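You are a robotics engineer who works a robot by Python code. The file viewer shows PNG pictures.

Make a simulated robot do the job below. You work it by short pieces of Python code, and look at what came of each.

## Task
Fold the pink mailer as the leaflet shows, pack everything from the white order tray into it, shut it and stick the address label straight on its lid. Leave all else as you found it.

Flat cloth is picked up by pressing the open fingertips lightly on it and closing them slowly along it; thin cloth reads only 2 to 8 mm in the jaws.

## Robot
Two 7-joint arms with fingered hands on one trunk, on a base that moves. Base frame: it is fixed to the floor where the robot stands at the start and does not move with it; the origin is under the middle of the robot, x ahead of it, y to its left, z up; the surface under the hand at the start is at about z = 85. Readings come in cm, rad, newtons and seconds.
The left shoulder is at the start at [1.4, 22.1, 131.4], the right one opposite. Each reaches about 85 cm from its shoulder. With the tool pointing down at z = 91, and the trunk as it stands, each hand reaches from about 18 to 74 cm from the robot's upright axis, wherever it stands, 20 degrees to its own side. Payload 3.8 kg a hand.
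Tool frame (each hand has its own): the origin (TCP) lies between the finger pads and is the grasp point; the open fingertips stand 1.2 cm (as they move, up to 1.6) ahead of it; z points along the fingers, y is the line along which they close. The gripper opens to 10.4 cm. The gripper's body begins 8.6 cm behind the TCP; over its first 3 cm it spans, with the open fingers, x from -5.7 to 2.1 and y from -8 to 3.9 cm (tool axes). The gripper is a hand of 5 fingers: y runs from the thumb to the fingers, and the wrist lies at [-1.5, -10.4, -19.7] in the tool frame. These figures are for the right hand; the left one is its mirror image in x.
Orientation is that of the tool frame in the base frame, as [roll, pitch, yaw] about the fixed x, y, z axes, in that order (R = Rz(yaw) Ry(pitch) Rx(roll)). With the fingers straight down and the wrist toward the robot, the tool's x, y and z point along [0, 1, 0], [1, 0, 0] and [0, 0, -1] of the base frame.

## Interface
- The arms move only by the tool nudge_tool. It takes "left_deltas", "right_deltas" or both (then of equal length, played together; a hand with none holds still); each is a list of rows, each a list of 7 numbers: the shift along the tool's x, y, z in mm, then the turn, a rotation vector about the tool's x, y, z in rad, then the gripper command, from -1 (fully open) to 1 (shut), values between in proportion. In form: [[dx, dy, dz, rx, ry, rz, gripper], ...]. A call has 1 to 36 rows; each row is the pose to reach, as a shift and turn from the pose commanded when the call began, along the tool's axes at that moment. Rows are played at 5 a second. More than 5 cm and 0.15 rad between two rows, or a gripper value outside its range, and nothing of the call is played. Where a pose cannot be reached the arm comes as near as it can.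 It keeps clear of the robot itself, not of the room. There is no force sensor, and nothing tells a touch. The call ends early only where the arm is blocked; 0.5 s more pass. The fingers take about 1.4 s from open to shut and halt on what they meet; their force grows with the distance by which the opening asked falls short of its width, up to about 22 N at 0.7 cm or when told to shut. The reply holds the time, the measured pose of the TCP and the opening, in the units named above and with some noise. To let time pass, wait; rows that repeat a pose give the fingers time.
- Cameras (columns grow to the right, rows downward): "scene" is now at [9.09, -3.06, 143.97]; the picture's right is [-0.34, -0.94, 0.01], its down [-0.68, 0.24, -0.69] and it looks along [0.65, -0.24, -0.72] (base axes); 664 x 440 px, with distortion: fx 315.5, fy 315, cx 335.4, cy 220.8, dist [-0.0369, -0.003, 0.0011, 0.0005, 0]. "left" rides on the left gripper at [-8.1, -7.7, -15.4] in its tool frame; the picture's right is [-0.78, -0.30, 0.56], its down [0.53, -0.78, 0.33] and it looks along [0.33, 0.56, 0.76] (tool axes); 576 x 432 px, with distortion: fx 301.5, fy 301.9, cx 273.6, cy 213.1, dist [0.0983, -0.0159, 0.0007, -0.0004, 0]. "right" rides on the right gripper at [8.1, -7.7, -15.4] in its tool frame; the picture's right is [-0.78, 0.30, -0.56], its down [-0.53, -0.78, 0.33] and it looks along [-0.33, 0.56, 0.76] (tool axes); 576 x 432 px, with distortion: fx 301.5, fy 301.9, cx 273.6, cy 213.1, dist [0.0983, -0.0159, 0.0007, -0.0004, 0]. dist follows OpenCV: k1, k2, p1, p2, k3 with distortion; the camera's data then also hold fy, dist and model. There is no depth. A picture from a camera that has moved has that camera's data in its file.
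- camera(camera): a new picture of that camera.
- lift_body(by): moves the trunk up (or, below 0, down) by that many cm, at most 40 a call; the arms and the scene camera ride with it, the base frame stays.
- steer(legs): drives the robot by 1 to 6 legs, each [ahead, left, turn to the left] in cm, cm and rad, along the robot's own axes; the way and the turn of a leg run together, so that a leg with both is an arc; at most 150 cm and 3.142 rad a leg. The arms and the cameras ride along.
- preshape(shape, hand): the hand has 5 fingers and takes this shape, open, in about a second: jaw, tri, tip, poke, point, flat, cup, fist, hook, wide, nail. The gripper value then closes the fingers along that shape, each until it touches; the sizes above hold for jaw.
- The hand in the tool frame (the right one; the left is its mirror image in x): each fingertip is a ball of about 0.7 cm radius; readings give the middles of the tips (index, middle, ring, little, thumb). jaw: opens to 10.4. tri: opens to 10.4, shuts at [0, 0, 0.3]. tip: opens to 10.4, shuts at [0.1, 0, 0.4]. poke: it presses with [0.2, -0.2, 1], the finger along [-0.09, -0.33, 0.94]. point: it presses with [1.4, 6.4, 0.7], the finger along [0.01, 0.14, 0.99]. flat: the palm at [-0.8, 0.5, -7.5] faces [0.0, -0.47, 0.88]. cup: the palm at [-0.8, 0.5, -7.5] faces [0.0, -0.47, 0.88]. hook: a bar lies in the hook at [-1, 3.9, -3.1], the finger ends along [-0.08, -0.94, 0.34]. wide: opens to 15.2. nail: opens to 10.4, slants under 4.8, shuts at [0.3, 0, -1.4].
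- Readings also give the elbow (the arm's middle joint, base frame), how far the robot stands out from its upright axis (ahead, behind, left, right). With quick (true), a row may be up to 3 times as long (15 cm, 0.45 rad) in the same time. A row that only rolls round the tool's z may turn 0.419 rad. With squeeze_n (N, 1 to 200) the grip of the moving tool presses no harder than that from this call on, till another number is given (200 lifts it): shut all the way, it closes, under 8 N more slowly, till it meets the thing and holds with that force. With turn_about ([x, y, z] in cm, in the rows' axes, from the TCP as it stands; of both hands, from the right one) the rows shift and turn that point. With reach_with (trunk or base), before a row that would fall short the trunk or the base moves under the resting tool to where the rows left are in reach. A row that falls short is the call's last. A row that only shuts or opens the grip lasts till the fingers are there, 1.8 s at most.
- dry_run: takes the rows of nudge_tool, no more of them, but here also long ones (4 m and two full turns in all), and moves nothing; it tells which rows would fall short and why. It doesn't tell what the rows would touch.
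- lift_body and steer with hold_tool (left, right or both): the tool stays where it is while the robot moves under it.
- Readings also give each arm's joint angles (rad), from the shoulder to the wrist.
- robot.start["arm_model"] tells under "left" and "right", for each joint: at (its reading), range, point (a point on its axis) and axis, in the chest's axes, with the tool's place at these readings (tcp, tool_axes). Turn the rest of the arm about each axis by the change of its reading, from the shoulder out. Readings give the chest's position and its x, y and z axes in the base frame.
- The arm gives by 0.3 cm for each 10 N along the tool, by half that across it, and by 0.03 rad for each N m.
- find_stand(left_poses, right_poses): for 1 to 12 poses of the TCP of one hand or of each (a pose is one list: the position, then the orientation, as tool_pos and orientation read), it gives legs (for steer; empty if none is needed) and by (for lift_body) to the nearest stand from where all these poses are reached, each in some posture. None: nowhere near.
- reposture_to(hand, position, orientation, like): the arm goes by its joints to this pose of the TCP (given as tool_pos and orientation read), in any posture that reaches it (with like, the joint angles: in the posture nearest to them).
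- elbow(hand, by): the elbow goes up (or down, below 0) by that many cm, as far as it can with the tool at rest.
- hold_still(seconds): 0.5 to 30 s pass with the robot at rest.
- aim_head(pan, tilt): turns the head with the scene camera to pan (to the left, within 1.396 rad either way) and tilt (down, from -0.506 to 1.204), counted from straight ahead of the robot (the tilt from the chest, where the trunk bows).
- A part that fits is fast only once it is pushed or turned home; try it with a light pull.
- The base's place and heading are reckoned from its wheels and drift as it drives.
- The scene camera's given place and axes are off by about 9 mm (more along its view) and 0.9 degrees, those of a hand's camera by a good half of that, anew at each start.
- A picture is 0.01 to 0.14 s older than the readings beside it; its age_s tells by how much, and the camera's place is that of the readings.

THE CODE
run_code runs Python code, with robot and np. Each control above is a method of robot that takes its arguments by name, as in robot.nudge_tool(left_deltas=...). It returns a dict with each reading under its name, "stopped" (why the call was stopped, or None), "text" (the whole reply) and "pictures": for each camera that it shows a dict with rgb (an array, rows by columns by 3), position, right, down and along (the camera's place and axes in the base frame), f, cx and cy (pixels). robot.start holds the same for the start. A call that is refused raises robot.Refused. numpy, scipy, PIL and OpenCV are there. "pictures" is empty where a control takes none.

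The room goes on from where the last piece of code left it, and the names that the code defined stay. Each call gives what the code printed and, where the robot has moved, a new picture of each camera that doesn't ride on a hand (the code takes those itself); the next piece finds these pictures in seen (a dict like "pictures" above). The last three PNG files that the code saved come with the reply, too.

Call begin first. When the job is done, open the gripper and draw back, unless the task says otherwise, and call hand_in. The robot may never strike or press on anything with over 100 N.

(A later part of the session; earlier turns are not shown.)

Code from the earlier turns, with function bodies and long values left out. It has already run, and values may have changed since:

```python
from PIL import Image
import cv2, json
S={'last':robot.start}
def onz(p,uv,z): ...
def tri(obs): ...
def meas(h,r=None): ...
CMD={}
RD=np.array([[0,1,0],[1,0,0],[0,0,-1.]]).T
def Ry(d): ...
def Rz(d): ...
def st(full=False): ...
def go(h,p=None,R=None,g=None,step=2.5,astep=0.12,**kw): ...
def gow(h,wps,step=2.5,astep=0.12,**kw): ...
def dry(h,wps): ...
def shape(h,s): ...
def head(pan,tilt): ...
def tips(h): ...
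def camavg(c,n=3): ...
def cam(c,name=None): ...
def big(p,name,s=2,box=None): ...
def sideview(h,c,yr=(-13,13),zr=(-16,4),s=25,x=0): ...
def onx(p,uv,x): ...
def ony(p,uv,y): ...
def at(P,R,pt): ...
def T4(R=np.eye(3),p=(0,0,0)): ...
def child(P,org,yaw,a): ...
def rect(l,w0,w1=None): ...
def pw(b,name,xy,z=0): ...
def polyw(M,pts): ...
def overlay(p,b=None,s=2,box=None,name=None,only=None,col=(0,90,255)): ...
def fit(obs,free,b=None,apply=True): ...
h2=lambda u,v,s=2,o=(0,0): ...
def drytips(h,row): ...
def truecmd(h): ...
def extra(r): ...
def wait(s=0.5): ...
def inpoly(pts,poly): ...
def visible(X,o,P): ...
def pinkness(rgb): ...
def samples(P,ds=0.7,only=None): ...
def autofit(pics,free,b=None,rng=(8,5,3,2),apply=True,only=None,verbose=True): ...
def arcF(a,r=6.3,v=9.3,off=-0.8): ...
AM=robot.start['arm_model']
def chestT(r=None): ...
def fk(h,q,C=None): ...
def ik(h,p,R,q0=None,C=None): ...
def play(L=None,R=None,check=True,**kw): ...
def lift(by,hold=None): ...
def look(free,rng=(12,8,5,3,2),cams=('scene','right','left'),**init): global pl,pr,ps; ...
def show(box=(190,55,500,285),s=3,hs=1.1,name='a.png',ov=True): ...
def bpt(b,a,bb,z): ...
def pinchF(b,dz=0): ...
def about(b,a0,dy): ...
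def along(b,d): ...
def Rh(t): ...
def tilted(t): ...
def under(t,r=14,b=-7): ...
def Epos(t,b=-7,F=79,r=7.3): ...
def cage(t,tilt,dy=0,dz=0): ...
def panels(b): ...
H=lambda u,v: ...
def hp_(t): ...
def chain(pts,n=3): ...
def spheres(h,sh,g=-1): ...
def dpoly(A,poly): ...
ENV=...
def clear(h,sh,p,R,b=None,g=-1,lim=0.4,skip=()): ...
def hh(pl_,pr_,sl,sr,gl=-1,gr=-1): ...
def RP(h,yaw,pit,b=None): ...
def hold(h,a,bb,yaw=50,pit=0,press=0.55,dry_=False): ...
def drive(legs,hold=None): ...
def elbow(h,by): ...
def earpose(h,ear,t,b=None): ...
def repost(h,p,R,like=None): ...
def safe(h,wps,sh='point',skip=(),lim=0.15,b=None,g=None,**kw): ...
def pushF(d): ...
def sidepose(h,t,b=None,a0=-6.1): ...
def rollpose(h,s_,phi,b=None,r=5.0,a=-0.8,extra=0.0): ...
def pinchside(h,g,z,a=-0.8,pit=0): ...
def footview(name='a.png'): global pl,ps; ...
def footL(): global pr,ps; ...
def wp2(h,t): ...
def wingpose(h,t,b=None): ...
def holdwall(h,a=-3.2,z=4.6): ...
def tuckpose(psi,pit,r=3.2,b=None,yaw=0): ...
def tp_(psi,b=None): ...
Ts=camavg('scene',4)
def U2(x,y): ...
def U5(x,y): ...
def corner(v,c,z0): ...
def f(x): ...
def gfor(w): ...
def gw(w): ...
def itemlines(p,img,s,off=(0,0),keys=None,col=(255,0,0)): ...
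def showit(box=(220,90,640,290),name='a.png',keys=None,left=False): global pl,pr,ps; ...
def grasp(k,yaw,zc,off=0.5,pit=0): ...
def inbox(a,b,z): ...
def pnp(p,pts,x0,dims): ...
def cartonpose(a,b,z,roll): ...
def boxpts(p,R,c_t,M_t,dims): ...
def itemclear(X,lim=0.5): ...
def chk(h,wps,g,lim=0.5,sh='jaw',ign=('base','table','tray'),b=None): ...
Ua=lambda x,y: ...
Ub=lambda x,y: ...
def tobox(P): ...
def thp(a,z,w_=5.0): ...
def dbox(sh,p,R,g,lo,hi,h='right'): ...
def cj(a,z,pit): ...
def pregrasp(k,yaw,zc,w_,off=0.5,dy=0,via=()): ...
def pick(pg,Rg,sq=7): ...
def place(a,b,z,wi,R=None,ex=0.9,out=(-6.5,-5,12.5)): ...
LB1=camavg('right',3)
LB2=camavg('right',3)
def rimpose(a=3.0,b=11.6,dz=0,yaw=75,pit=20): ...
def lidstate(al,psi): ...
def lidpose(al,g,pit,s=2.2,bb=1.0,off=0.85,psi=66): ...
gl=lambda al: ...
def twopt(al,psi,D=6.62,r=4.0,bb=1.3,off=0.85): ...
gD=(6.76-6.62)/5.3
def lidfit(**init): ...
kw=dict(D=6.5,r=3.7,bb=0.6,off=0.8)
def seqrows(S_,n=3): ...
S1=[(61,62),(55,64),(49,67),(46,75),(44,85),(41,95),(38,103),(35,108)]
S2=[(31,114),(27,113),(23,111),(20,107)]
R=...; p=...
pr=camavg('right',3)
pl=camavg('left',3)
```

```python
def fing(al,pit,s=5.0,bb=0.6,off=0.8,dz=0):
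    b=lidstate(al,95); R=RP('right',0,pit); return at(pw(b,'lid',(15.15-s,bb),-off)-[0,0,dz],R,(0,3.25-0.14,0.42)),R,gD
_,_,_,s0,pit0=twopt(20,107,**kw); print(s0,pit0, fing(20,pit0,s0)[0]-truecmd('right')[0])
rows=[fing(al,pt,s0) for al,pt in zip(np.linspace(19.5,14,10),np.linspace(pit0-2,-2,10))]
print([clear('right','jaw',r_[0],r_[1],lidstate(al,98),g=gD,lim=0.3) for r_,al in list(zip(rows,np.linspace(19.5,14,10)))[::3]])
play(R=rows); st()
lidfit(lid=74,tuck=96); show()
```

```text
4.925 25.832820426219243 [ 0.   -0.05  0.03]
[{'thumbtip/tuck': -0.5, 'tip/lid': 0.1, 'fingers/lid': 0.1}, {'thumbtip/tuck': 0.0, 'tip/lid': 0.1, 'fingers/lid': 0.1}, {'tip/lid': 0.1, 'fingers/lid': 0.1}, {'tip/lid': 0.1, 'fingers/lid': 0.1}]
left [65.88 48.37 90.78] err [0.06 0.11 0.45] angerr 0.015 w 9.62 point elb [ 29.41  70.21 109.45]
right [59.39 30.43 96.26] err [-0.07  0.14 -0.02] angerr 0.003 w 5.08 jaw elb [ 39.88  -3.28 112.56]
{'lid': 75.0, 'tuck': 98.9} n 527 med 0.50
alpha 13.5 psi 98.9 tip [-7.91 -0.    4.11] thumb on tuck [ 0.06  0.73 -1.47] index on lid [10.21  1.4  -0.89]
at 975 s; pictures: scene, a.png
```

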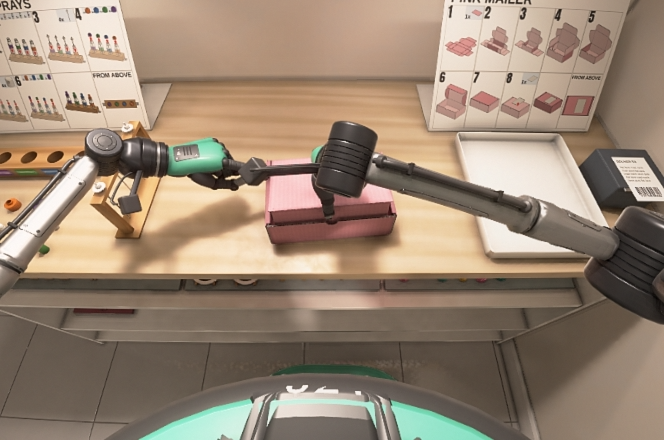

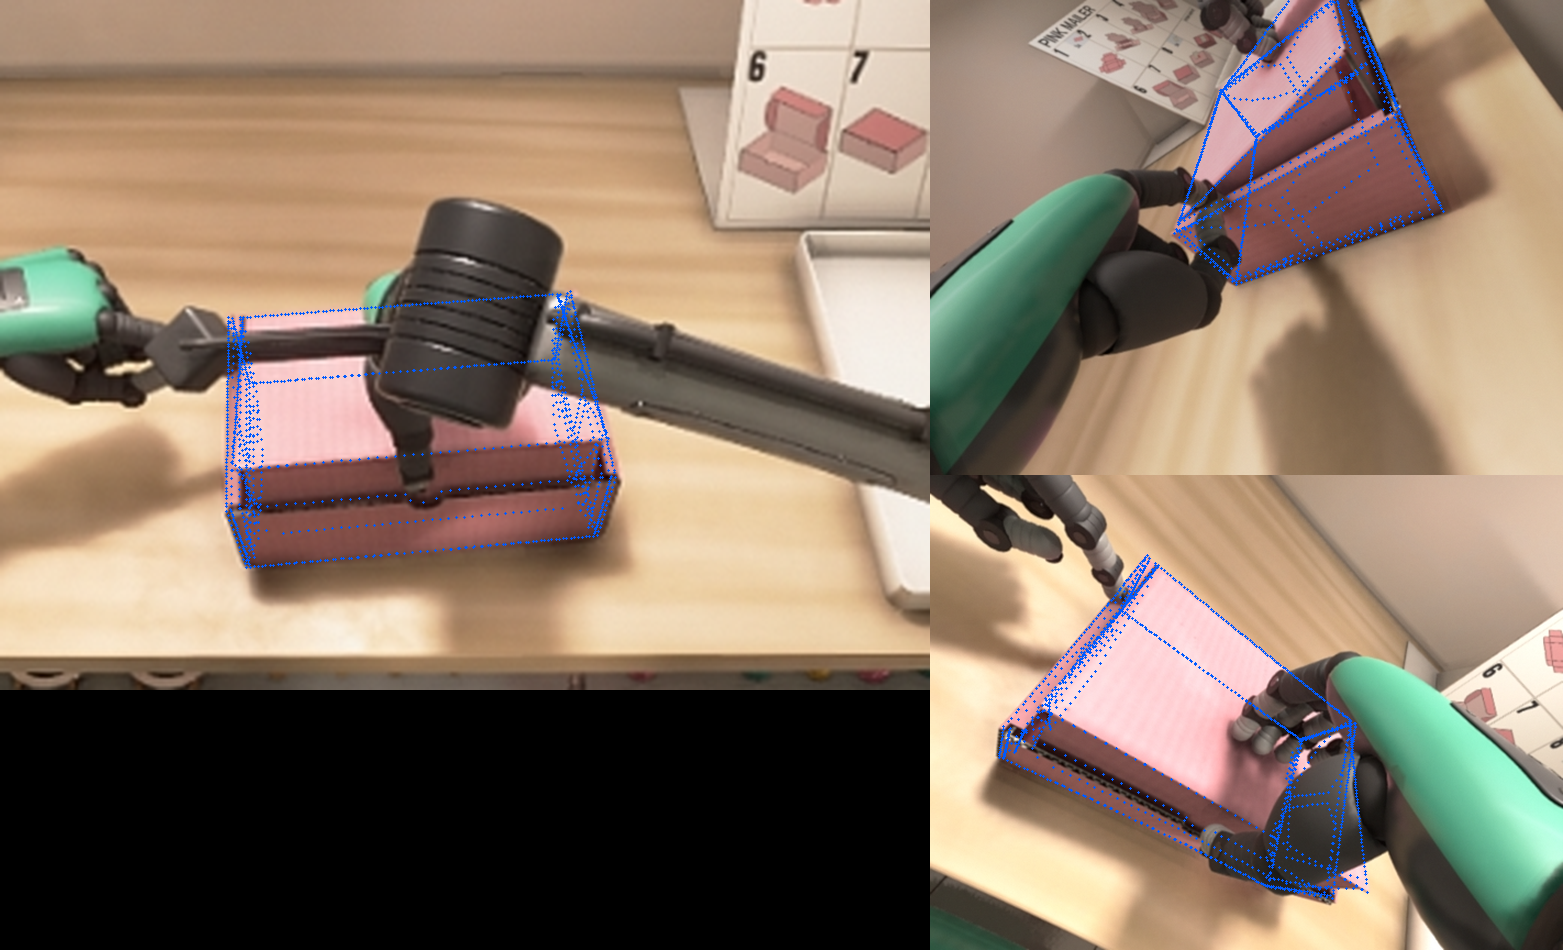

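```python
gow('left',[rimpose(b=11.7,dz=0.3),rimpose(b=14.5,dz=2.0)],step=0.8)
play(R=[fing(al,pt,s0) for al,pt in zip(np.linspace(13,3,8),np.linspace(-3,-10,8))])
for al in (2,1,0,-1,-2,-3):
    play(R=[fing(al,-10,s0)]); print(al,(meas('right')[0]-CMD['right'][0]).round(2),[tobox(t).round(2) for t in tips('right')[:2]])
    if (meas('right')[0]-CMD['right'][0])[2]>0.3: break
lidfit(lid=89,tuck=91); show(ov=False)
```

```text
2 [ 0.09 -0.03 -0.02] [array([-2.55,  1.28,  8.57]), array([-2.49, -0.44,  8.42])]
1 [-0.05  0.09  0.13] [array([-2.7 ,  1.33,  8.47]), array([-2.63, -0.3 ,  8.38])]
0 [-0.    0.13 -0.05] [array([-2.48,  1.38,  8.08]), array([-2.6 , -0.27,  8.03])]
-1 [ 0.    0.04 -0.06] [array([-2.62,  1.24,  7.91]), array([-2.61, -0.36,  7.84])]
-2 [0.16 0.13 0.01] [array([-2.49,  1.28,  7.88]), array([-2.45, -0.29,  7.74])]
-3 [0.19 0.14 0.23] [array([-2.56,  1.32,  7.87]), array([-2.36, -0.4 ,  7.81])]
{'lid': 88.9, 'tuck': 93.9} n 648 med 0.51
alpha -0.4 psi 93.9 tip [-7.28 -0.    0.45] thumb on tuck [-1.89  0.71 -1.07] index on lid [10.06  1.32 -0.59]
at 984 s; pictures: scene, a.png
```

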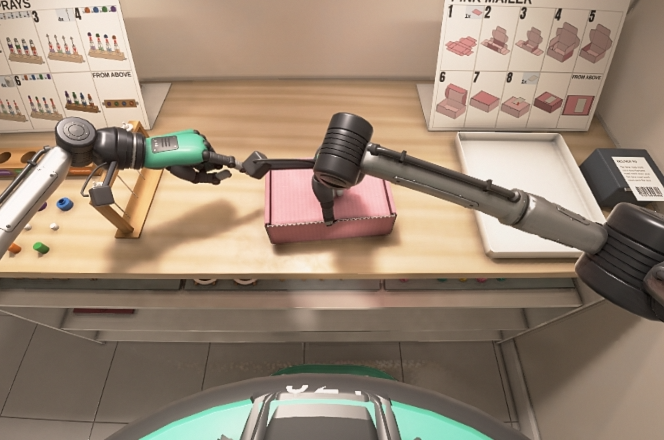

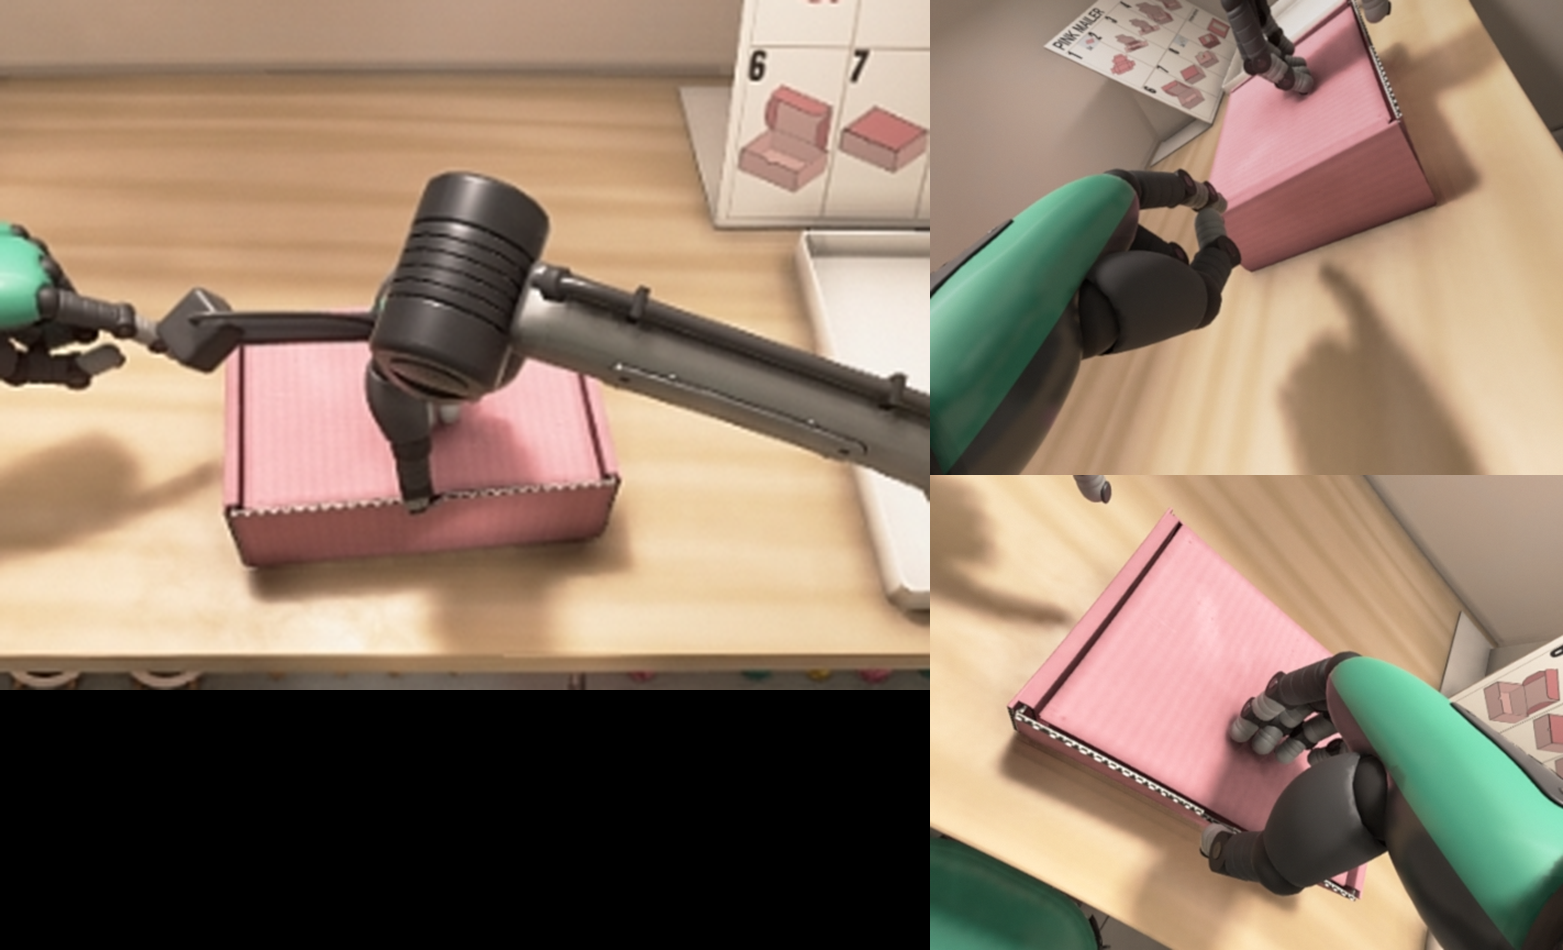

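```python
play(R=[fing(-3.5,-10,s0)]); wait(2)
play(R=[fing(al,-10,s0) for al in (-2.5,-1.5,-0.5,1,3,5,8)]); wait(1.5)
lidfit(lid=88,tuck=91); show(ov=False)
Image.fromarray(cv2.resize(pl['rgb'][:260,220:520],None,fx=3.5,fy=3.5,interpolation=cv2.INTER_CUBIC)).save('b.png')
```

```text
{'lid': 88.2, 'tuck': 95.1} n 767 med 0.70
alpha 0.3 psi 95.1 tip [-7.23  0.    0.65] thumb on tuck [-3.37  0.67 -0.81] index on lid [ 9.81  1.23 -2.07]
at 990 s; pictures: scene, a.png, b.png
```

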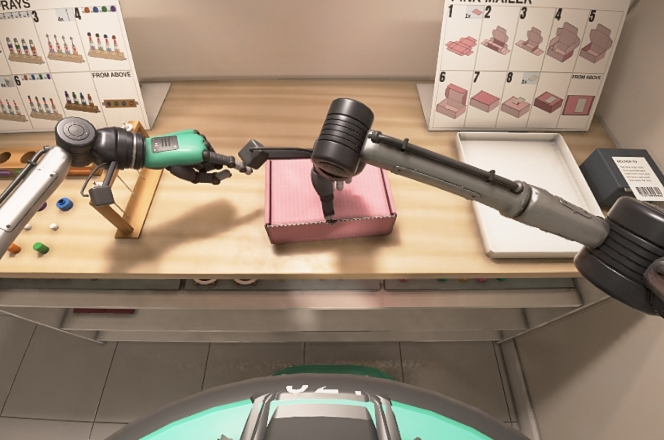

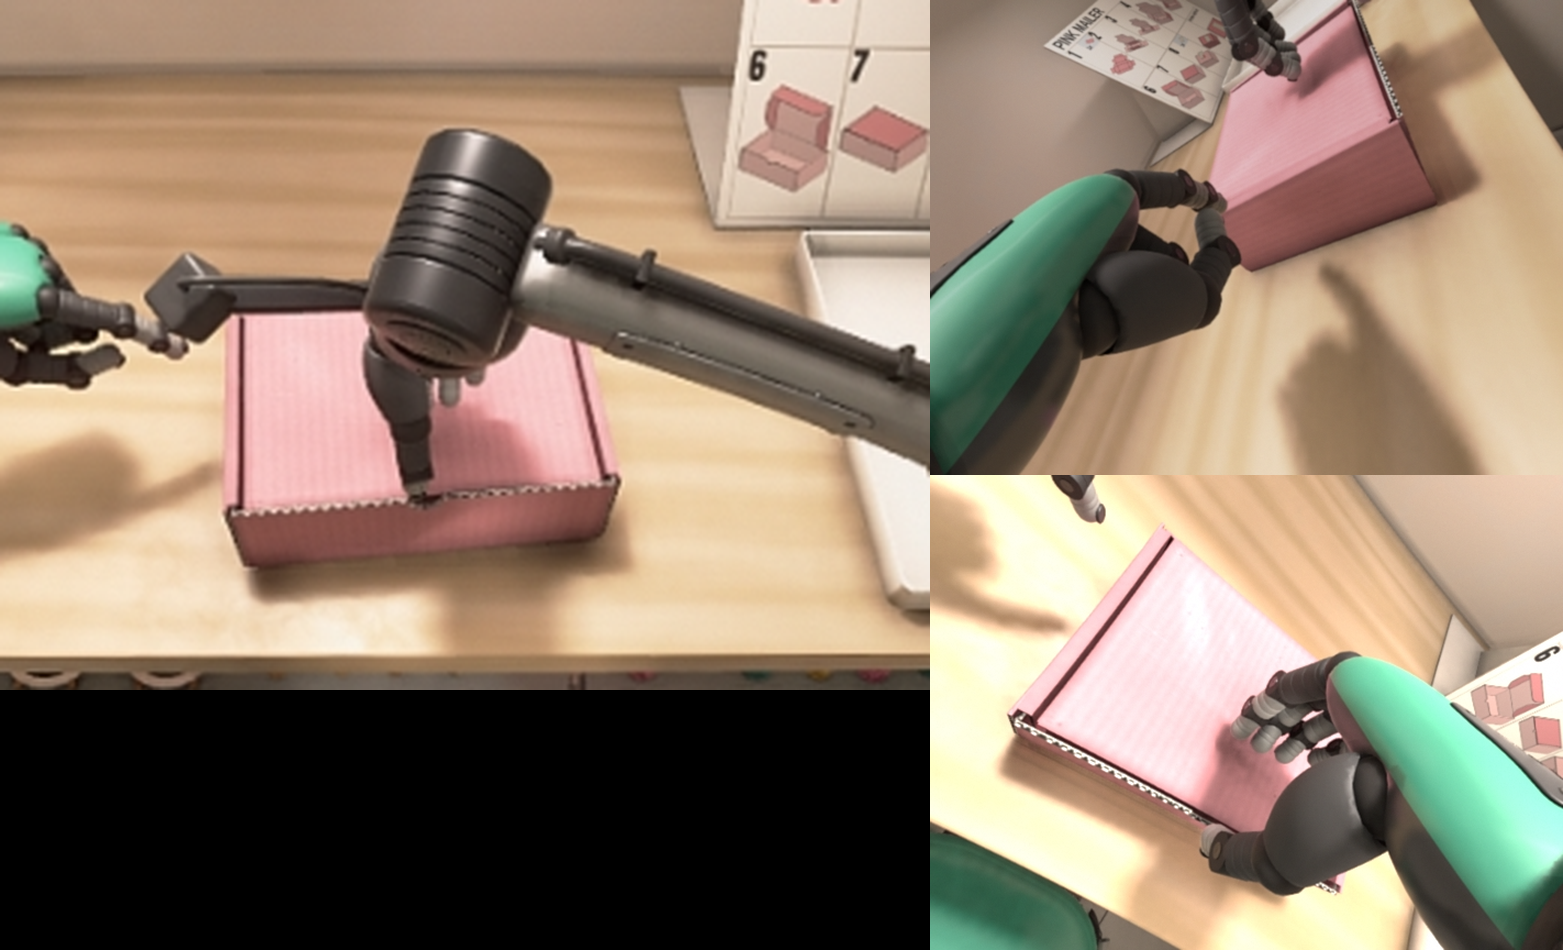

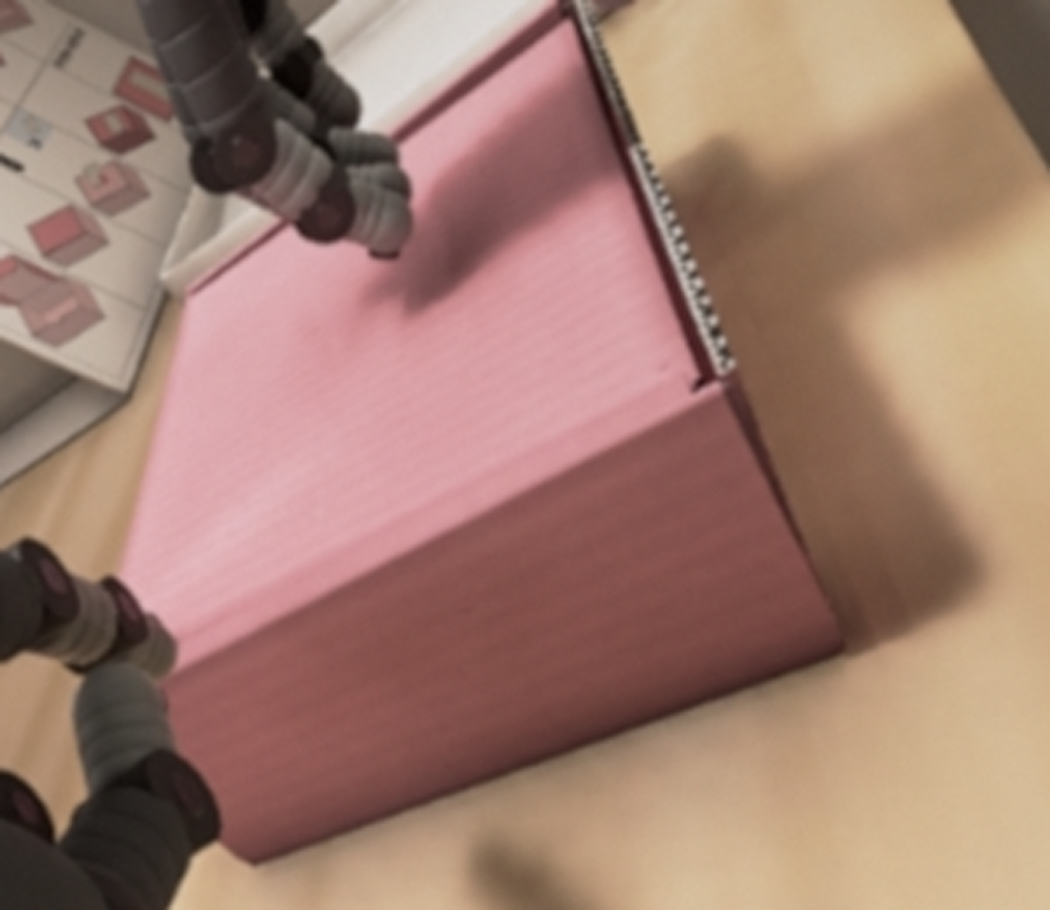

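```python
p,R=truecmd('right')[:2]
gow('right',[(p+[0,0,4],R),(np.array([62,10,100.]),RD)],step=2.5)
A=camavg('left',4); wait(15); Bq=camavg('left',4)
a=cv2.resize(A['rgb'][:200,280:480],None,fx=4,fy=4,interpolation=cv2.INTER_CUBIC); b=cv2.resize(Bq['rgb'][:200,280:480],None,fx=4,fy=4,interpolation=cv2.INTER_CUBIC)
Image.fromarray(np.hstack([a,b])).save('a.png')
Image.fromarray(cv2.resize(LB1['rgb'][0:200,220:460],None,fx=4.5,fy=4.5,interpolation=cv2.INTER_CUBIC)).save('b.png')
Image.fromarray(cv2.resize(Ts['rgb'][135:225,535:655],None,fx=9,fy=9,interpolation=cv2.INTER_CUBIC)).save('c.png')
```

```text
at 1007 s; pictures: scene, a.png, b.png, c.png
```

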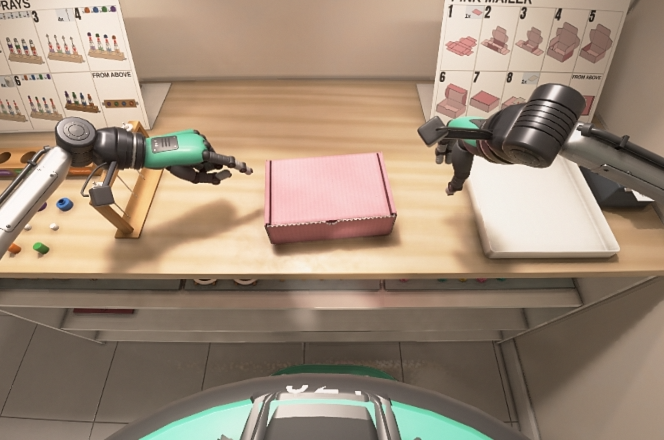

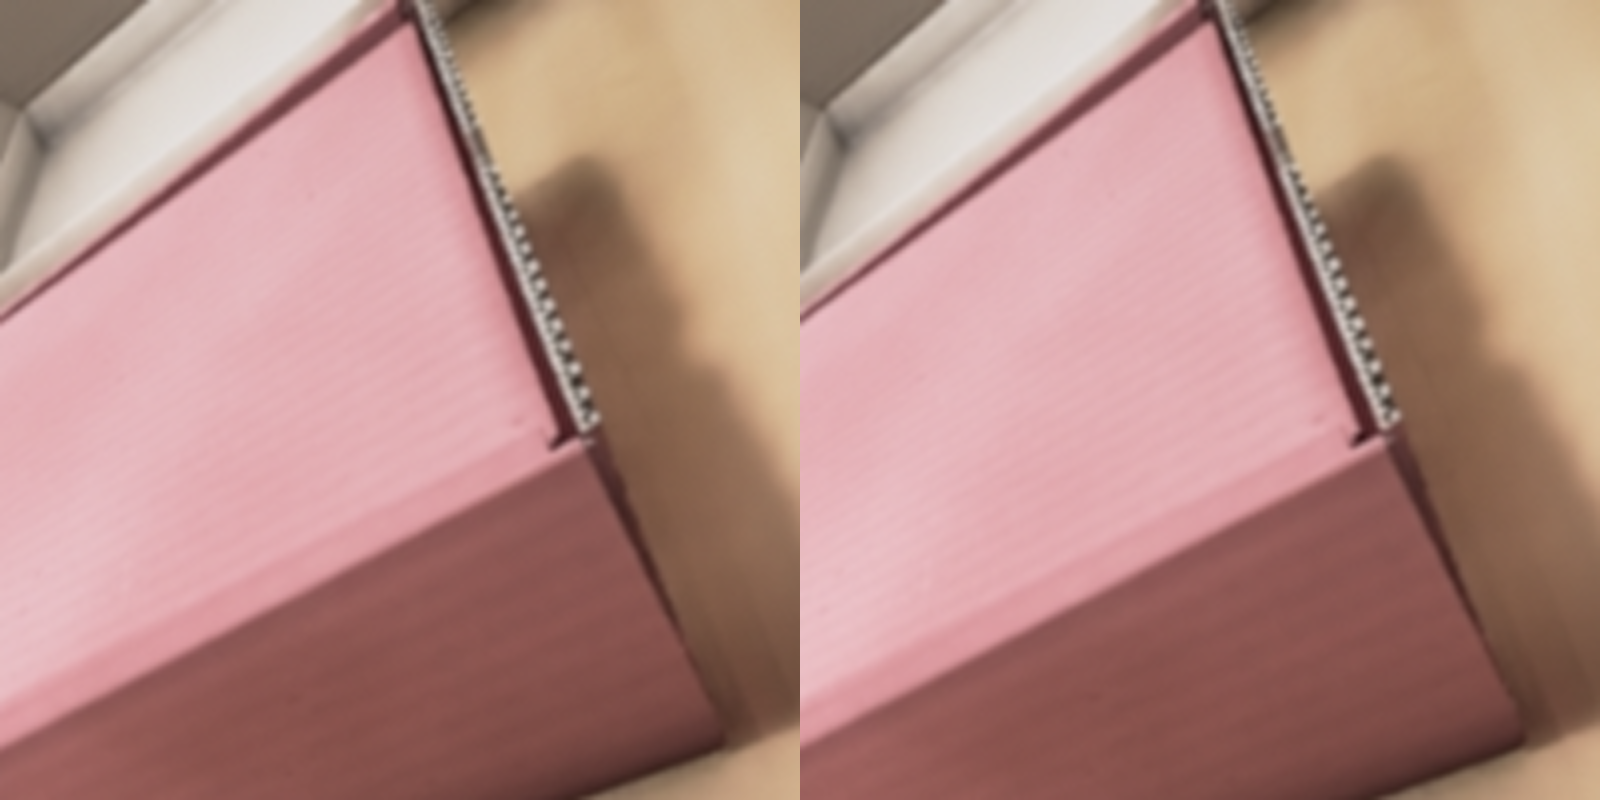

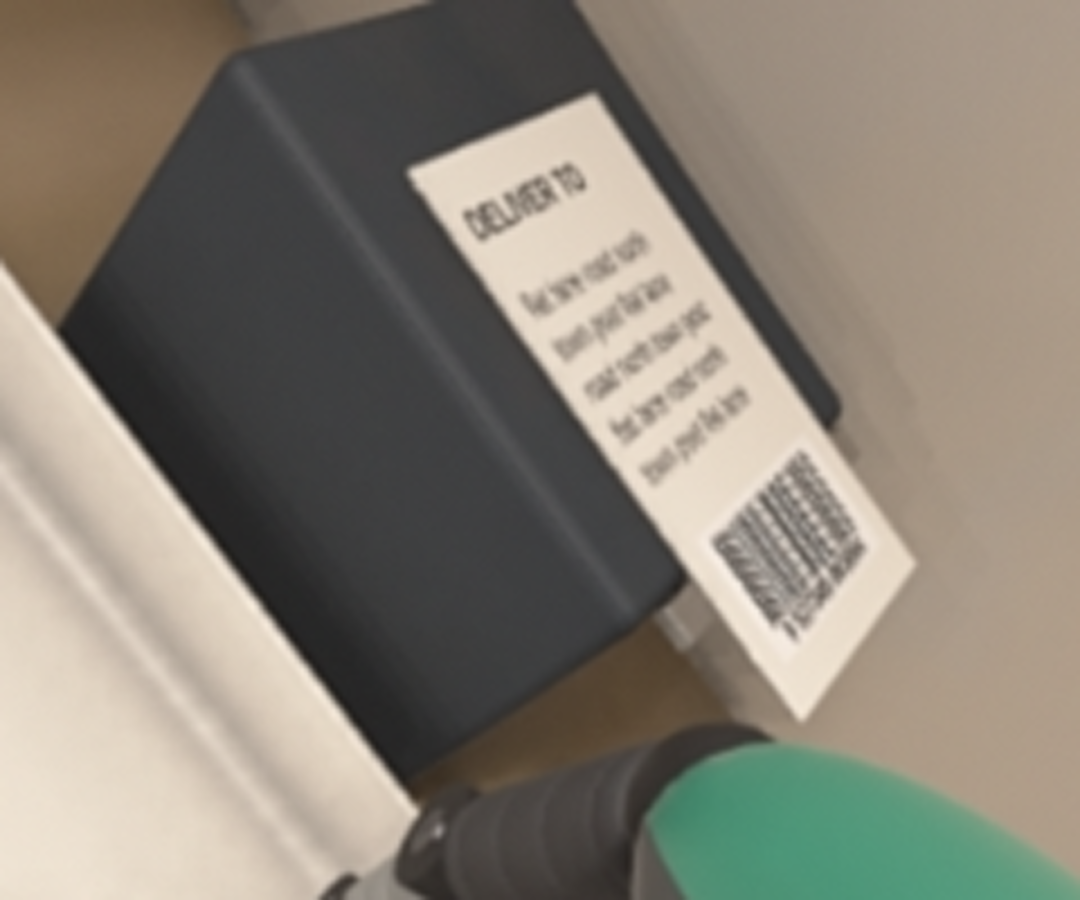

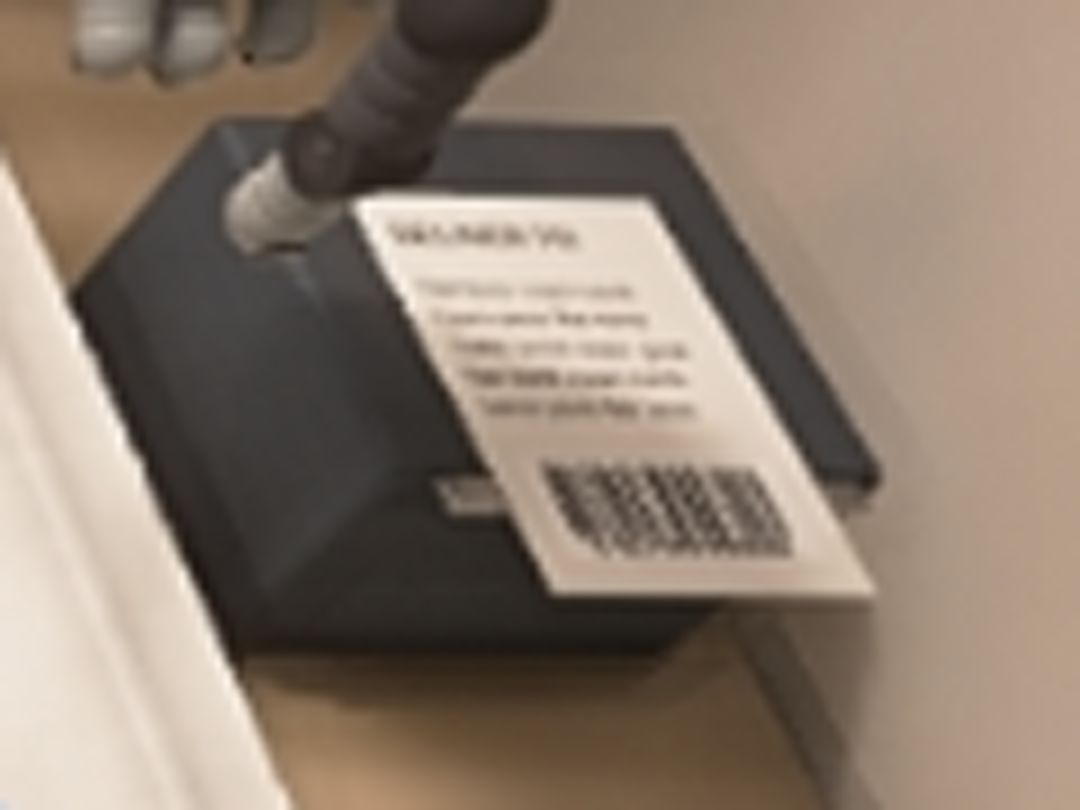

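```python
Uc=lambda x,y:(220+(x+.5)/4.5-.5,(y+.5)/4.5-.5); Ud=lambda x,y:(535+(x+.5)/9-.5,135+(y+.5)/9-.5)
LP={}
for n,a,b in [('BL',(407,170),(350,200)),('BR',(597,92),(648,198)),('FR',(917,564),(878,597)),('FL',(802,722),(550,594)),('dFL',(630,615),(405,462)),('dBL',(240,62),(222,122)),('dFR',(842,408),(880,470)),('lip1',(665,607),(438,480)),('lip2',(685,652),(450,512)),('lipR',(858,460),(868,505))]:
    LP[n],e=tri([(LB1,Uc(*a)),(Ts,Ud(*b))]); print(n,LP[n].round(2),np.round(e,1))
print(np.linalg.norm(LP['BL']-LP['FL']),np.linalg.norm(LP['FL']-LP['FR']))
print('wall foot',[onz(Ts,Ud(*q),85)[0].round(1) for q in [(745,630),(850,790)]], 'disp bottom',[onz(Ts,Ud(*q),85)[0].round(1) for q in [(245,655),(650,655)]])
Image.fromarray(cv2.resize(Ts['rgb'][130:400,470:664],None,fx=4,fy=4,interpolation=cv2.INTER_CUBIC)).save('a.png')
```

```text
BL [ 73.32 -30.95  92.27] [1.5 0.5]
BR [ 73.24 -38.21  92.6 ] [0.8 0.3]
FR [ 61.74 -38.27  92.55] [1.3 0.6]
FL [ 61.73 -30.62  92.52] [1.6 0.7]
dFL [ 65.28 -28.79  92.31] [0.7 0.3]
dBL [ 75.8  -28.75  92.2 ] [1.  0.3]
dFR [ 65.24 -40.16  92.44] [0.2 0.1]
lip1 [ 64.91 -29.52  92.33] [1.4 0.6]
lip2 [ 64.09 -29.51  92.2 ] [0.9 0.4]
lipR [ 64.2  -39.29  92.47] [0.1 0. ]
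11.591523637428079 7.657225985099013
wall foot [array([ 65.9, -43.1,  85. ]), array([ 61.3, -43.6,  85. ])] disp bottom [array([ 65. , -29.6,  85. ]), array([ 65.2, -40.2,  85. ])]
at 1007 s; pictures: a.png
```

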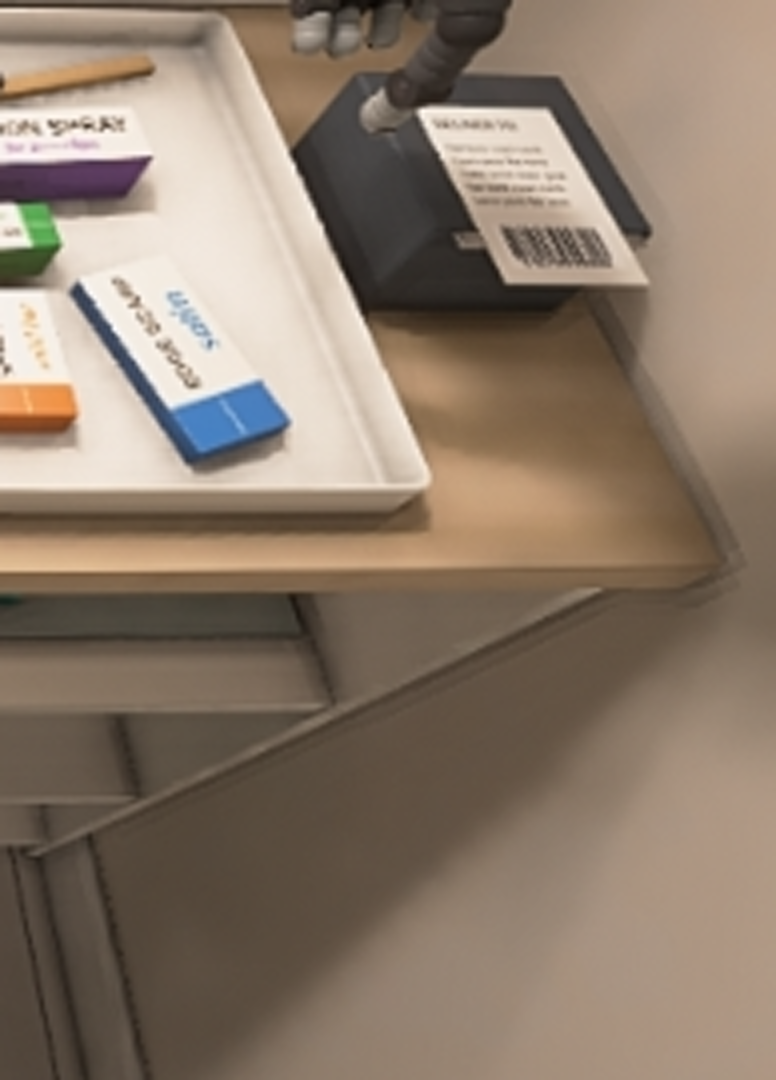

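```python
a=cv2.resize(LB2['rgb'][40:190,270:470],None,fx=5,fy=5,interpolation=cv2.INTER_CUBIC)
Image.fromarray(a).save('a.png')
Image.fromarray(cv2.resize(Ts['rgb'][65:135,465:580],None,fx=9,fy=9,interpolation=cv2.INTER_CUBIC)).save('b.png')
```

```text
at 1007 s; pictures: a.png, b.png
```

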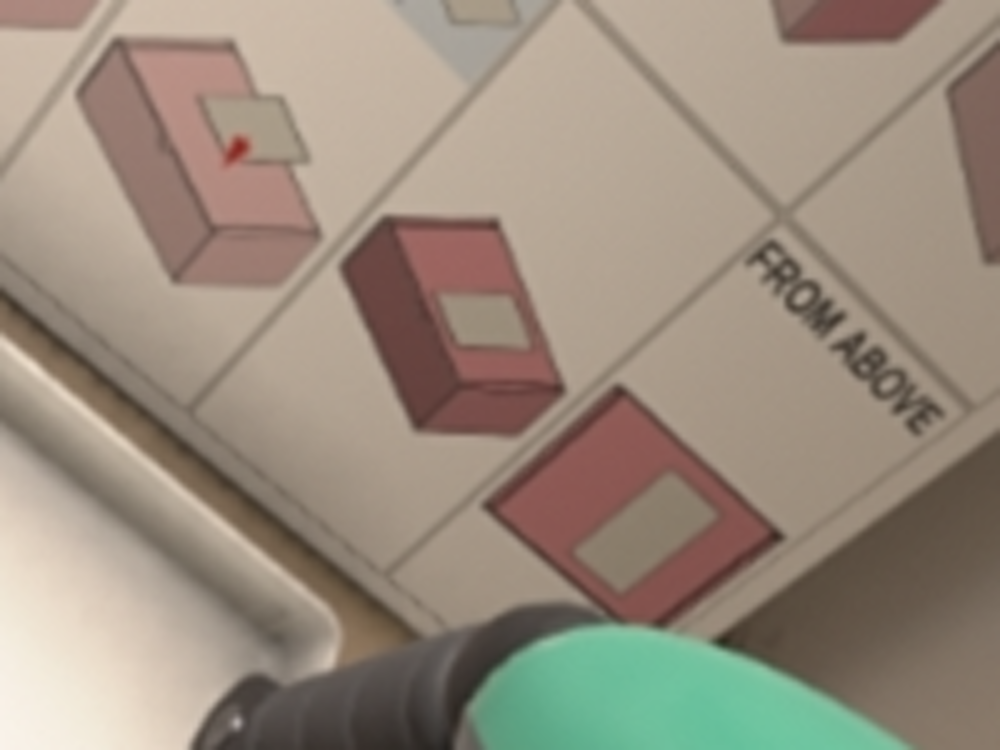

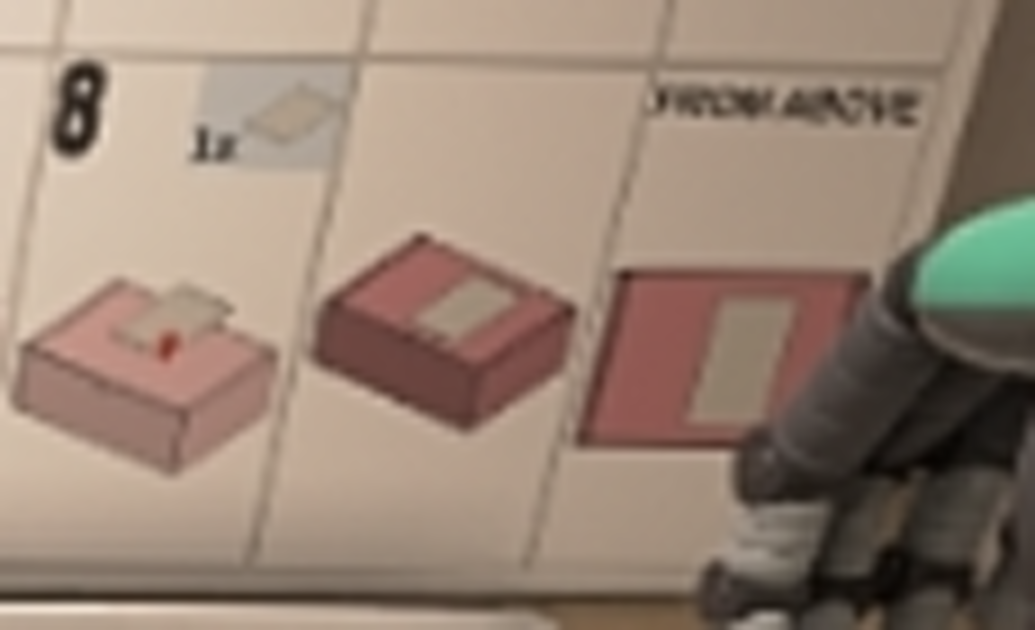

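```python
shape('right','tri'); wait(1)
for g_ in (-1,0.4,0.6,1):
    go('right',g=g_); wait(0.5); pm,Rm=meas('right'); print(g_,S['last']['right_grip_width'],((np.array(tips('right'))-pm)@Rm).round(2).tolist())
cam('right','a.png')
ENV['disp']=((65.1,-40.3,85),(76,-28.7,92.35)); ENV['lip']=((64.05,-39.4,92.0),(65.2,-29.4,92.4)); ENV['wall']=((-50,-60,0),(120,-43,200))
def labpose(yaw,pit,u=62.7,v=-33.8,z=92.45): R=Rz(yaw)@Ry(-pit)@RD; return at(np.array([u,v,z]),R,(0,0,0.35)),R
for yaw,pit in ((0,75),(-8,72),(-12,70),(-8,65)):
    p,R=labpose(yaw,pit); print(yaw,pit,clear('right','jaw',p,R,g=0.5,lim=3.5),'wrist',(p+R@[-1.5,-10.4,-19.7]).round(1))
```

```text
-1 9.77 [[0.93, 5.35, 0.42], [-0.87, 5.96, 0.42], [-2.49, -0.7, -5.47], [-3.57, -0.8, -6.13], [0.02, -6.0, 0.13]]
0.4 2.98 [[0.78, 2.2, 0.36], [-0.81, 2.17, 0.37], [-2.58, -0.7, -5.6], [-3.73, -0.77, -6.19], [-0.01, -2.31, 0.3]]
0.6 2.09 [[0.9, 1.71, 0.46], [-0.95, 1.81, 0.41], [-2.47, -0.78, -5.54], [-3.62, -0.87, -6.28], [-0.01, -1.81, 0.26]]
1 0.0 [[0.82, 0.2, 0.42], [-0.87, 0.17, 0.29], [-2.52, -0.68, -6.13], [-3.62, -0.76, -6.67], [-0.05, -0.28, 0.2]]
0 75 {'thumbtip/disp': 2.3, 'thumbtip/lip': 1.7, 'thumb/lip': 3.5, 'tip/disp': 2.0, 'tip/lip': 1.4, 'index/disp': 3.3, 'index/lip': 2.5, 'fingers/disp': 2.0, 'fingers/lip': 1.4, 'palm/wall': 3.3, 'wrist/table': 1.7, 'wrist/wall': 3.2} wrist [ 40.6 -35.3  87.6]
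-8 72 {'thumbtip/disp': 2.4, 'thumbtip/lip': 1.7, 'thumb/lip': 3.5, 'tip/disp': 1.9, 'tip/lip': 1.3, 'index/disp': 3.2, 'index/lip': 2.4, 'fingers/disp': 2.0, 'fingers/lip': 1.4, 'wrist/table': 2.5} wrist [ 40.4 -32.2  88.8]
-12 70 {'thumbtip/disp': 2.4, 'thumbtip/lip': 1.8, 'thumb/lip': 3.5, 'tip/disp': 1.8, 'tip/lip': 1.3, 'index/disp': 3.1, 'index/lip': 2.3, 'fingers/disp': 2.0, 'fingers/lip': 1.3, 'wrist/table': 2.9, 'cam/trF': 3.1} wrist [ 40.5 -30.6  89.5]
-8 65 {'thumbtip/disp': 2.6, 'thumbtip/lip': 1.9, 'tip/disp': 1.7, 'tip/lip': 1.2, 'index/disp': 3.0, 'index/lip': 2.3, 'fingers/disp': 1.8, 'fingers/lip': 1.2} wrist [ 40.1 -32.1  91.5]
at 1016 s; pictures: scene, a.png
```

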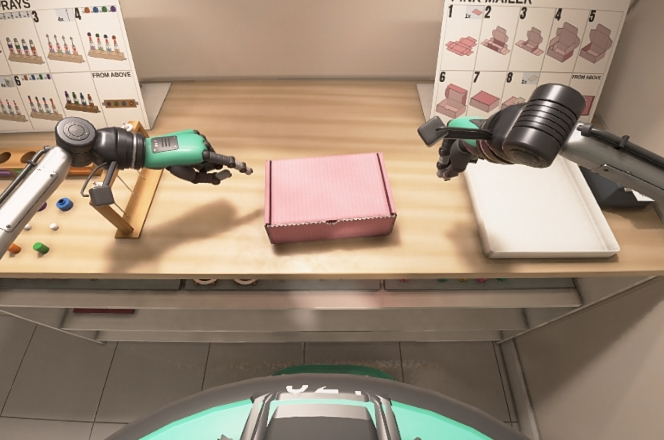

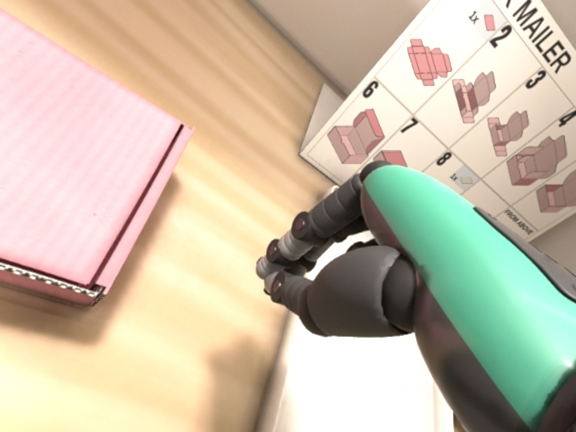

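```python
rg=np.array(AM['right']['range']); C0=chestT(); b0=np.array([18.0,30.0])
def Cat(u,v,dz=0): C=C0.copy(); C[:3,3]+=[u-b0[0],v-b0[1],dz]; return C
def scan(p,R,C,n=14):
    out=[]; rs=np.random.RandomState(1)
    for i in range(n):
        q0=np.array([0.3,0.4,-0.3,1.4,0.5,-0.8,0.3])+rs.randn(7)*[.5,.4,.7,.3,1,.8,1]
        q,e=ik('right',p,R,q0,C)
        if e<0.05: out.append((round(float(np.minimum(q-rg[:,0],rg[:,1]-q).min()),2),q.round(2).tolist(),fk('right',q,C)[2][3].round(0).tolist()))
    return sorted(out,reverse=True)
pP,RPk=labpose(-8,72,u=62.9)
pQ=inbox(-4.6,-1.4,10.5); RQ=RP('right',-8,72)
for u,v in ((18,20),(18,16),(14,16),(12,14)):
    print(u,v); 
    for o in scan(pP,RPk,Cat(u,v))[:3]: print('  pick',o)
for u,v in ((18,30),(14,30),(14,40),(12,36)):
    print(u,v)
    for o in scan(pQ,RQ,Cat(u,v))[:2]: print('  place',o)
st(True)
```

```text
18 20
  pick (0.94, [-0.21, 0.54, 0.22, 1.14, 0.24, 0.86, 0.39], [16.0, -18.0, 106.0])
  pick (0.93, [-0.22, 0.82, -0.18, 1.14, 0.83, 0.98, 0.12], [17.0, -23.0, 110.0])
  pick (0.93, [-0.22, 0.6, 0.15, 1.14, 0.37, 0.87, 0.32], [16.0, -19.0, 106.0])
18 16
  pick (0.88, [-0.27, 0.82, -0.21, 1.28, 0.92, 0.97, -0.03], [16.0, -27.0, 110.0])
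  pick (0.88, [-0.27, 0.49, 0.2, 1.28, 0.3, 0.8, 0.28], [14.0, -21.0, 105.0])
  pick (0.88, [-0.27, 0.47, 0.22, 1.28, 0.25, 0.8, 0.3], [14.0, -20.0, 105.0])
14 16
  pick (1.03, [-0.12, 0.73, -0.18, 1.16, 0.77, 0.89, 0.04], [15.0, -25.0, 108.0])
  pick (1.02, [-0.13, 0.69, -0.13, 1.16, 0.7, 0.87, 0.07], [14.0, -25.0, 107.0])
  pick (1.02, [-0.13, 0.65, -0.07, 1.16, 0.62, 0.85, 0.11], [14.0, -24.0, 107.0])
12 14
  pick (1.08, [-0.06, 0.68, -0.2, 1.16, 0.76, 0.86, 0.0], [14.0, -26.0, 107.0])
  pick (1.06, [-0.07, 0.66, -0.16, 1.16, 0.7, 0.84, 0.03], [14.0, -26.0, 107.0])
  pick (1.02, [-0.08, 0.62, -0.11, 1.16, 0.63, 0.82, 0.06], [14.0, -25.0, 106.0])
18 30
  place (0.71, [0.19, 0.37, -1.22, 1.61, -1.71, -1.3, 1.94], [25.0, -0.0, 103.0])
  place (0.68, [0.23, 0.38, -1.27, 1.61, -1.67, -1.33, 1.94], [26.0, -1.0, 103.0])
14 30
  place (0.71, [0.31, 0.35, -1.26, 1.52, -1.62, -1.29, 1.97], [24.0, 0.0, 103.0])
  place (0.71, [0.2, 0.31, -1.12, 1.52, -1.74, -1.19, 1.99], [22.0, 1.0, 102.0])
14 40
  place (0.84, [-0.03, 0.46, -0.8, 1.68, 1.25, 1.0, -0.99], [16.0, 7.0, 103.0])
  place (0.81, [-0.09, 0.41, -0.72, 1.68, -1.98, -0.93, 2.18], [14.0, 8.0, 103.0])
12 36
  place (0.75, [0.33, 0.5, -1.23, 1.58, -1.58, -1.25, 2.06], [22.0, 2.0, 105.0])
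  place (0.74, [0.04, 0.34, -0.83, 1.58, 1.23, 0.98, -1.03], [16.0, 6.0, 102.0])
left [65.47 51.04 92.92] err [ 0.    0.02 -0.11] angerr 0.004 w 9.62 point elb [ 28.55  71.98 110.78]
   q [0.291, 0.796, -0.347, 1.517, 1.749, -1.084, -1.244] z [ 0.12 -0.32 -0.94] y [ 0.33 -0.88  0.34]
right [62.04 10.01 99.9 ] err [ 0.04  0.01 -0.1 ] angerr 0.002 w 0.0 tri elb [ 30.78 -17.21 119.65]
   q [0.777, 1.084, -1.028, 2.182, 0.62, -1.257, 1.052] z [-0. -0. -1.] y [ 1.  0. -0.]
chest [ 15.52  29.88 130.22] [0.9272, -0.3741, -0.02] base [17.99 30.04  0.  ] -0.017199999999999993 [-37.3, 8.3] [52.7, 35.6, 49.6, 54.1] t 1016.4
at 1016 s; pictures: none, as the robot has not moved
```

```python
gow('left',[(np.array([62,54,101.]),None),(np.array([54,55,106.]),RP('left',60,15))],step=3)
go('right',np.array([60,4,108.]),RD,g=0.4,step=3)
q0=np.array(S['last']['right_joint angles'])
pT=np.array([57,-2,106.]); q1,e=ik('right',pT,RPk,[0.0,0.6,-0.2,1.9,0.7,0.6,0.1]); print(q0,q1,e)
for t in np.linspace(0,1,7):
    p,R,pts=fk('right',q0+(q1-q0)*t); print(p.round(1),'elb',pts[3].round(0),clear('right','jaw',p,R,g=0.4,lim=6))
```

```text
[ 0.84  1.37 -0.86  2.3   0.94 -1.23  0.94] [-0.75  0.63  0.04  2.21  1.19  0.7  -0.74] 0.00906407738886871
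[ 59.9   4.1 108.1] elb [ 26. -20. 126.] {}
[ 59.8  13.3 106. ] elb [ 27. -19. 122.] {}
[ 59.5  19.9 106.5] elb [ 25. -18. 117.] {}
[ 60.2  22.  108.4] elb [ 22. -16. 113.] {}
[ 61.5  18.6 109.6] elb [ 17. -14. 111.] {}
[ 61.4  10.  108.7] elb [ 11. -12. 110.] {}
[ 57.  -2. 106.] elb [  5.  -9. 111.] {}
at 1020 s; pictures: scene
```

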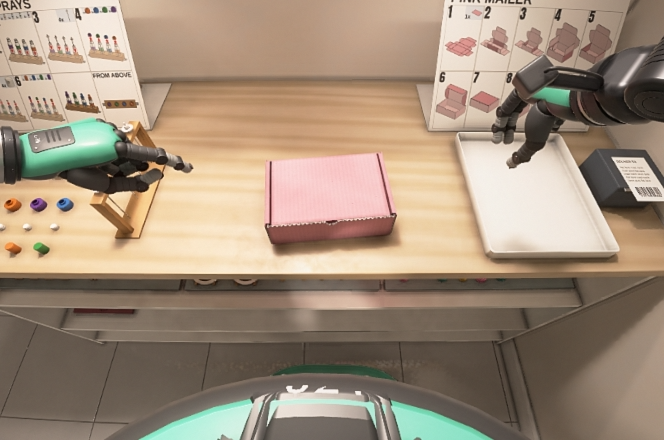

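```python
pT=np.array([63,-6,105.]); q1,e=ik('right',pT,RPk,[-0.3,0.6,-0.05,1.7,0.7,0.8,0.1]); print(q1,e)
for t in np.linspace(0,1,7):
    p,R,pts=fk('right',q0+(q1-q0)*t); c=clear('right','jaw',p,R,g=0.4,lim=5); assert not c,c
repost('right',pT,RPk,like=q1); st(True)
drive([[-3,-12,0]]); st(True)
head(-0.6,0.95); ps=cam('scene')
```

```text
[-0.48  0.33  0.19  2.01  0.64  0.37 -0.27] 0.0002331700047698084
Traceback (most recent call last):
  File "code184", line 4, in <module>
    repost('right',pT,RPk,like=q1); st(True)
    ~~~~~~^^^^^^^^^^^^^^^^^^^^^^^^
  File "code82", line 5, in repost
    r=upd(robot.reposture_to(hand=h,position=list(map(float,t2b(p))),orientation=list(map(float,Rot.from_matrix(RT@R).as_euler('xyz'))),**kw))
          ~~~~~~~~~~~~~~~~~~^^^^^^^^^^^^^^^^^^^^^^^^^^^^^^^^^^^^^^^^^^^^^^^^^^^^^^^^^^^^^^^^^^^^^^^^^^^^^^^^^^^^^^^^^^^^^^^^^^^^^^^^^^^^^^^^^
Refused: it found no way there; nothing moved
at 1020 s; pictures: scene
```

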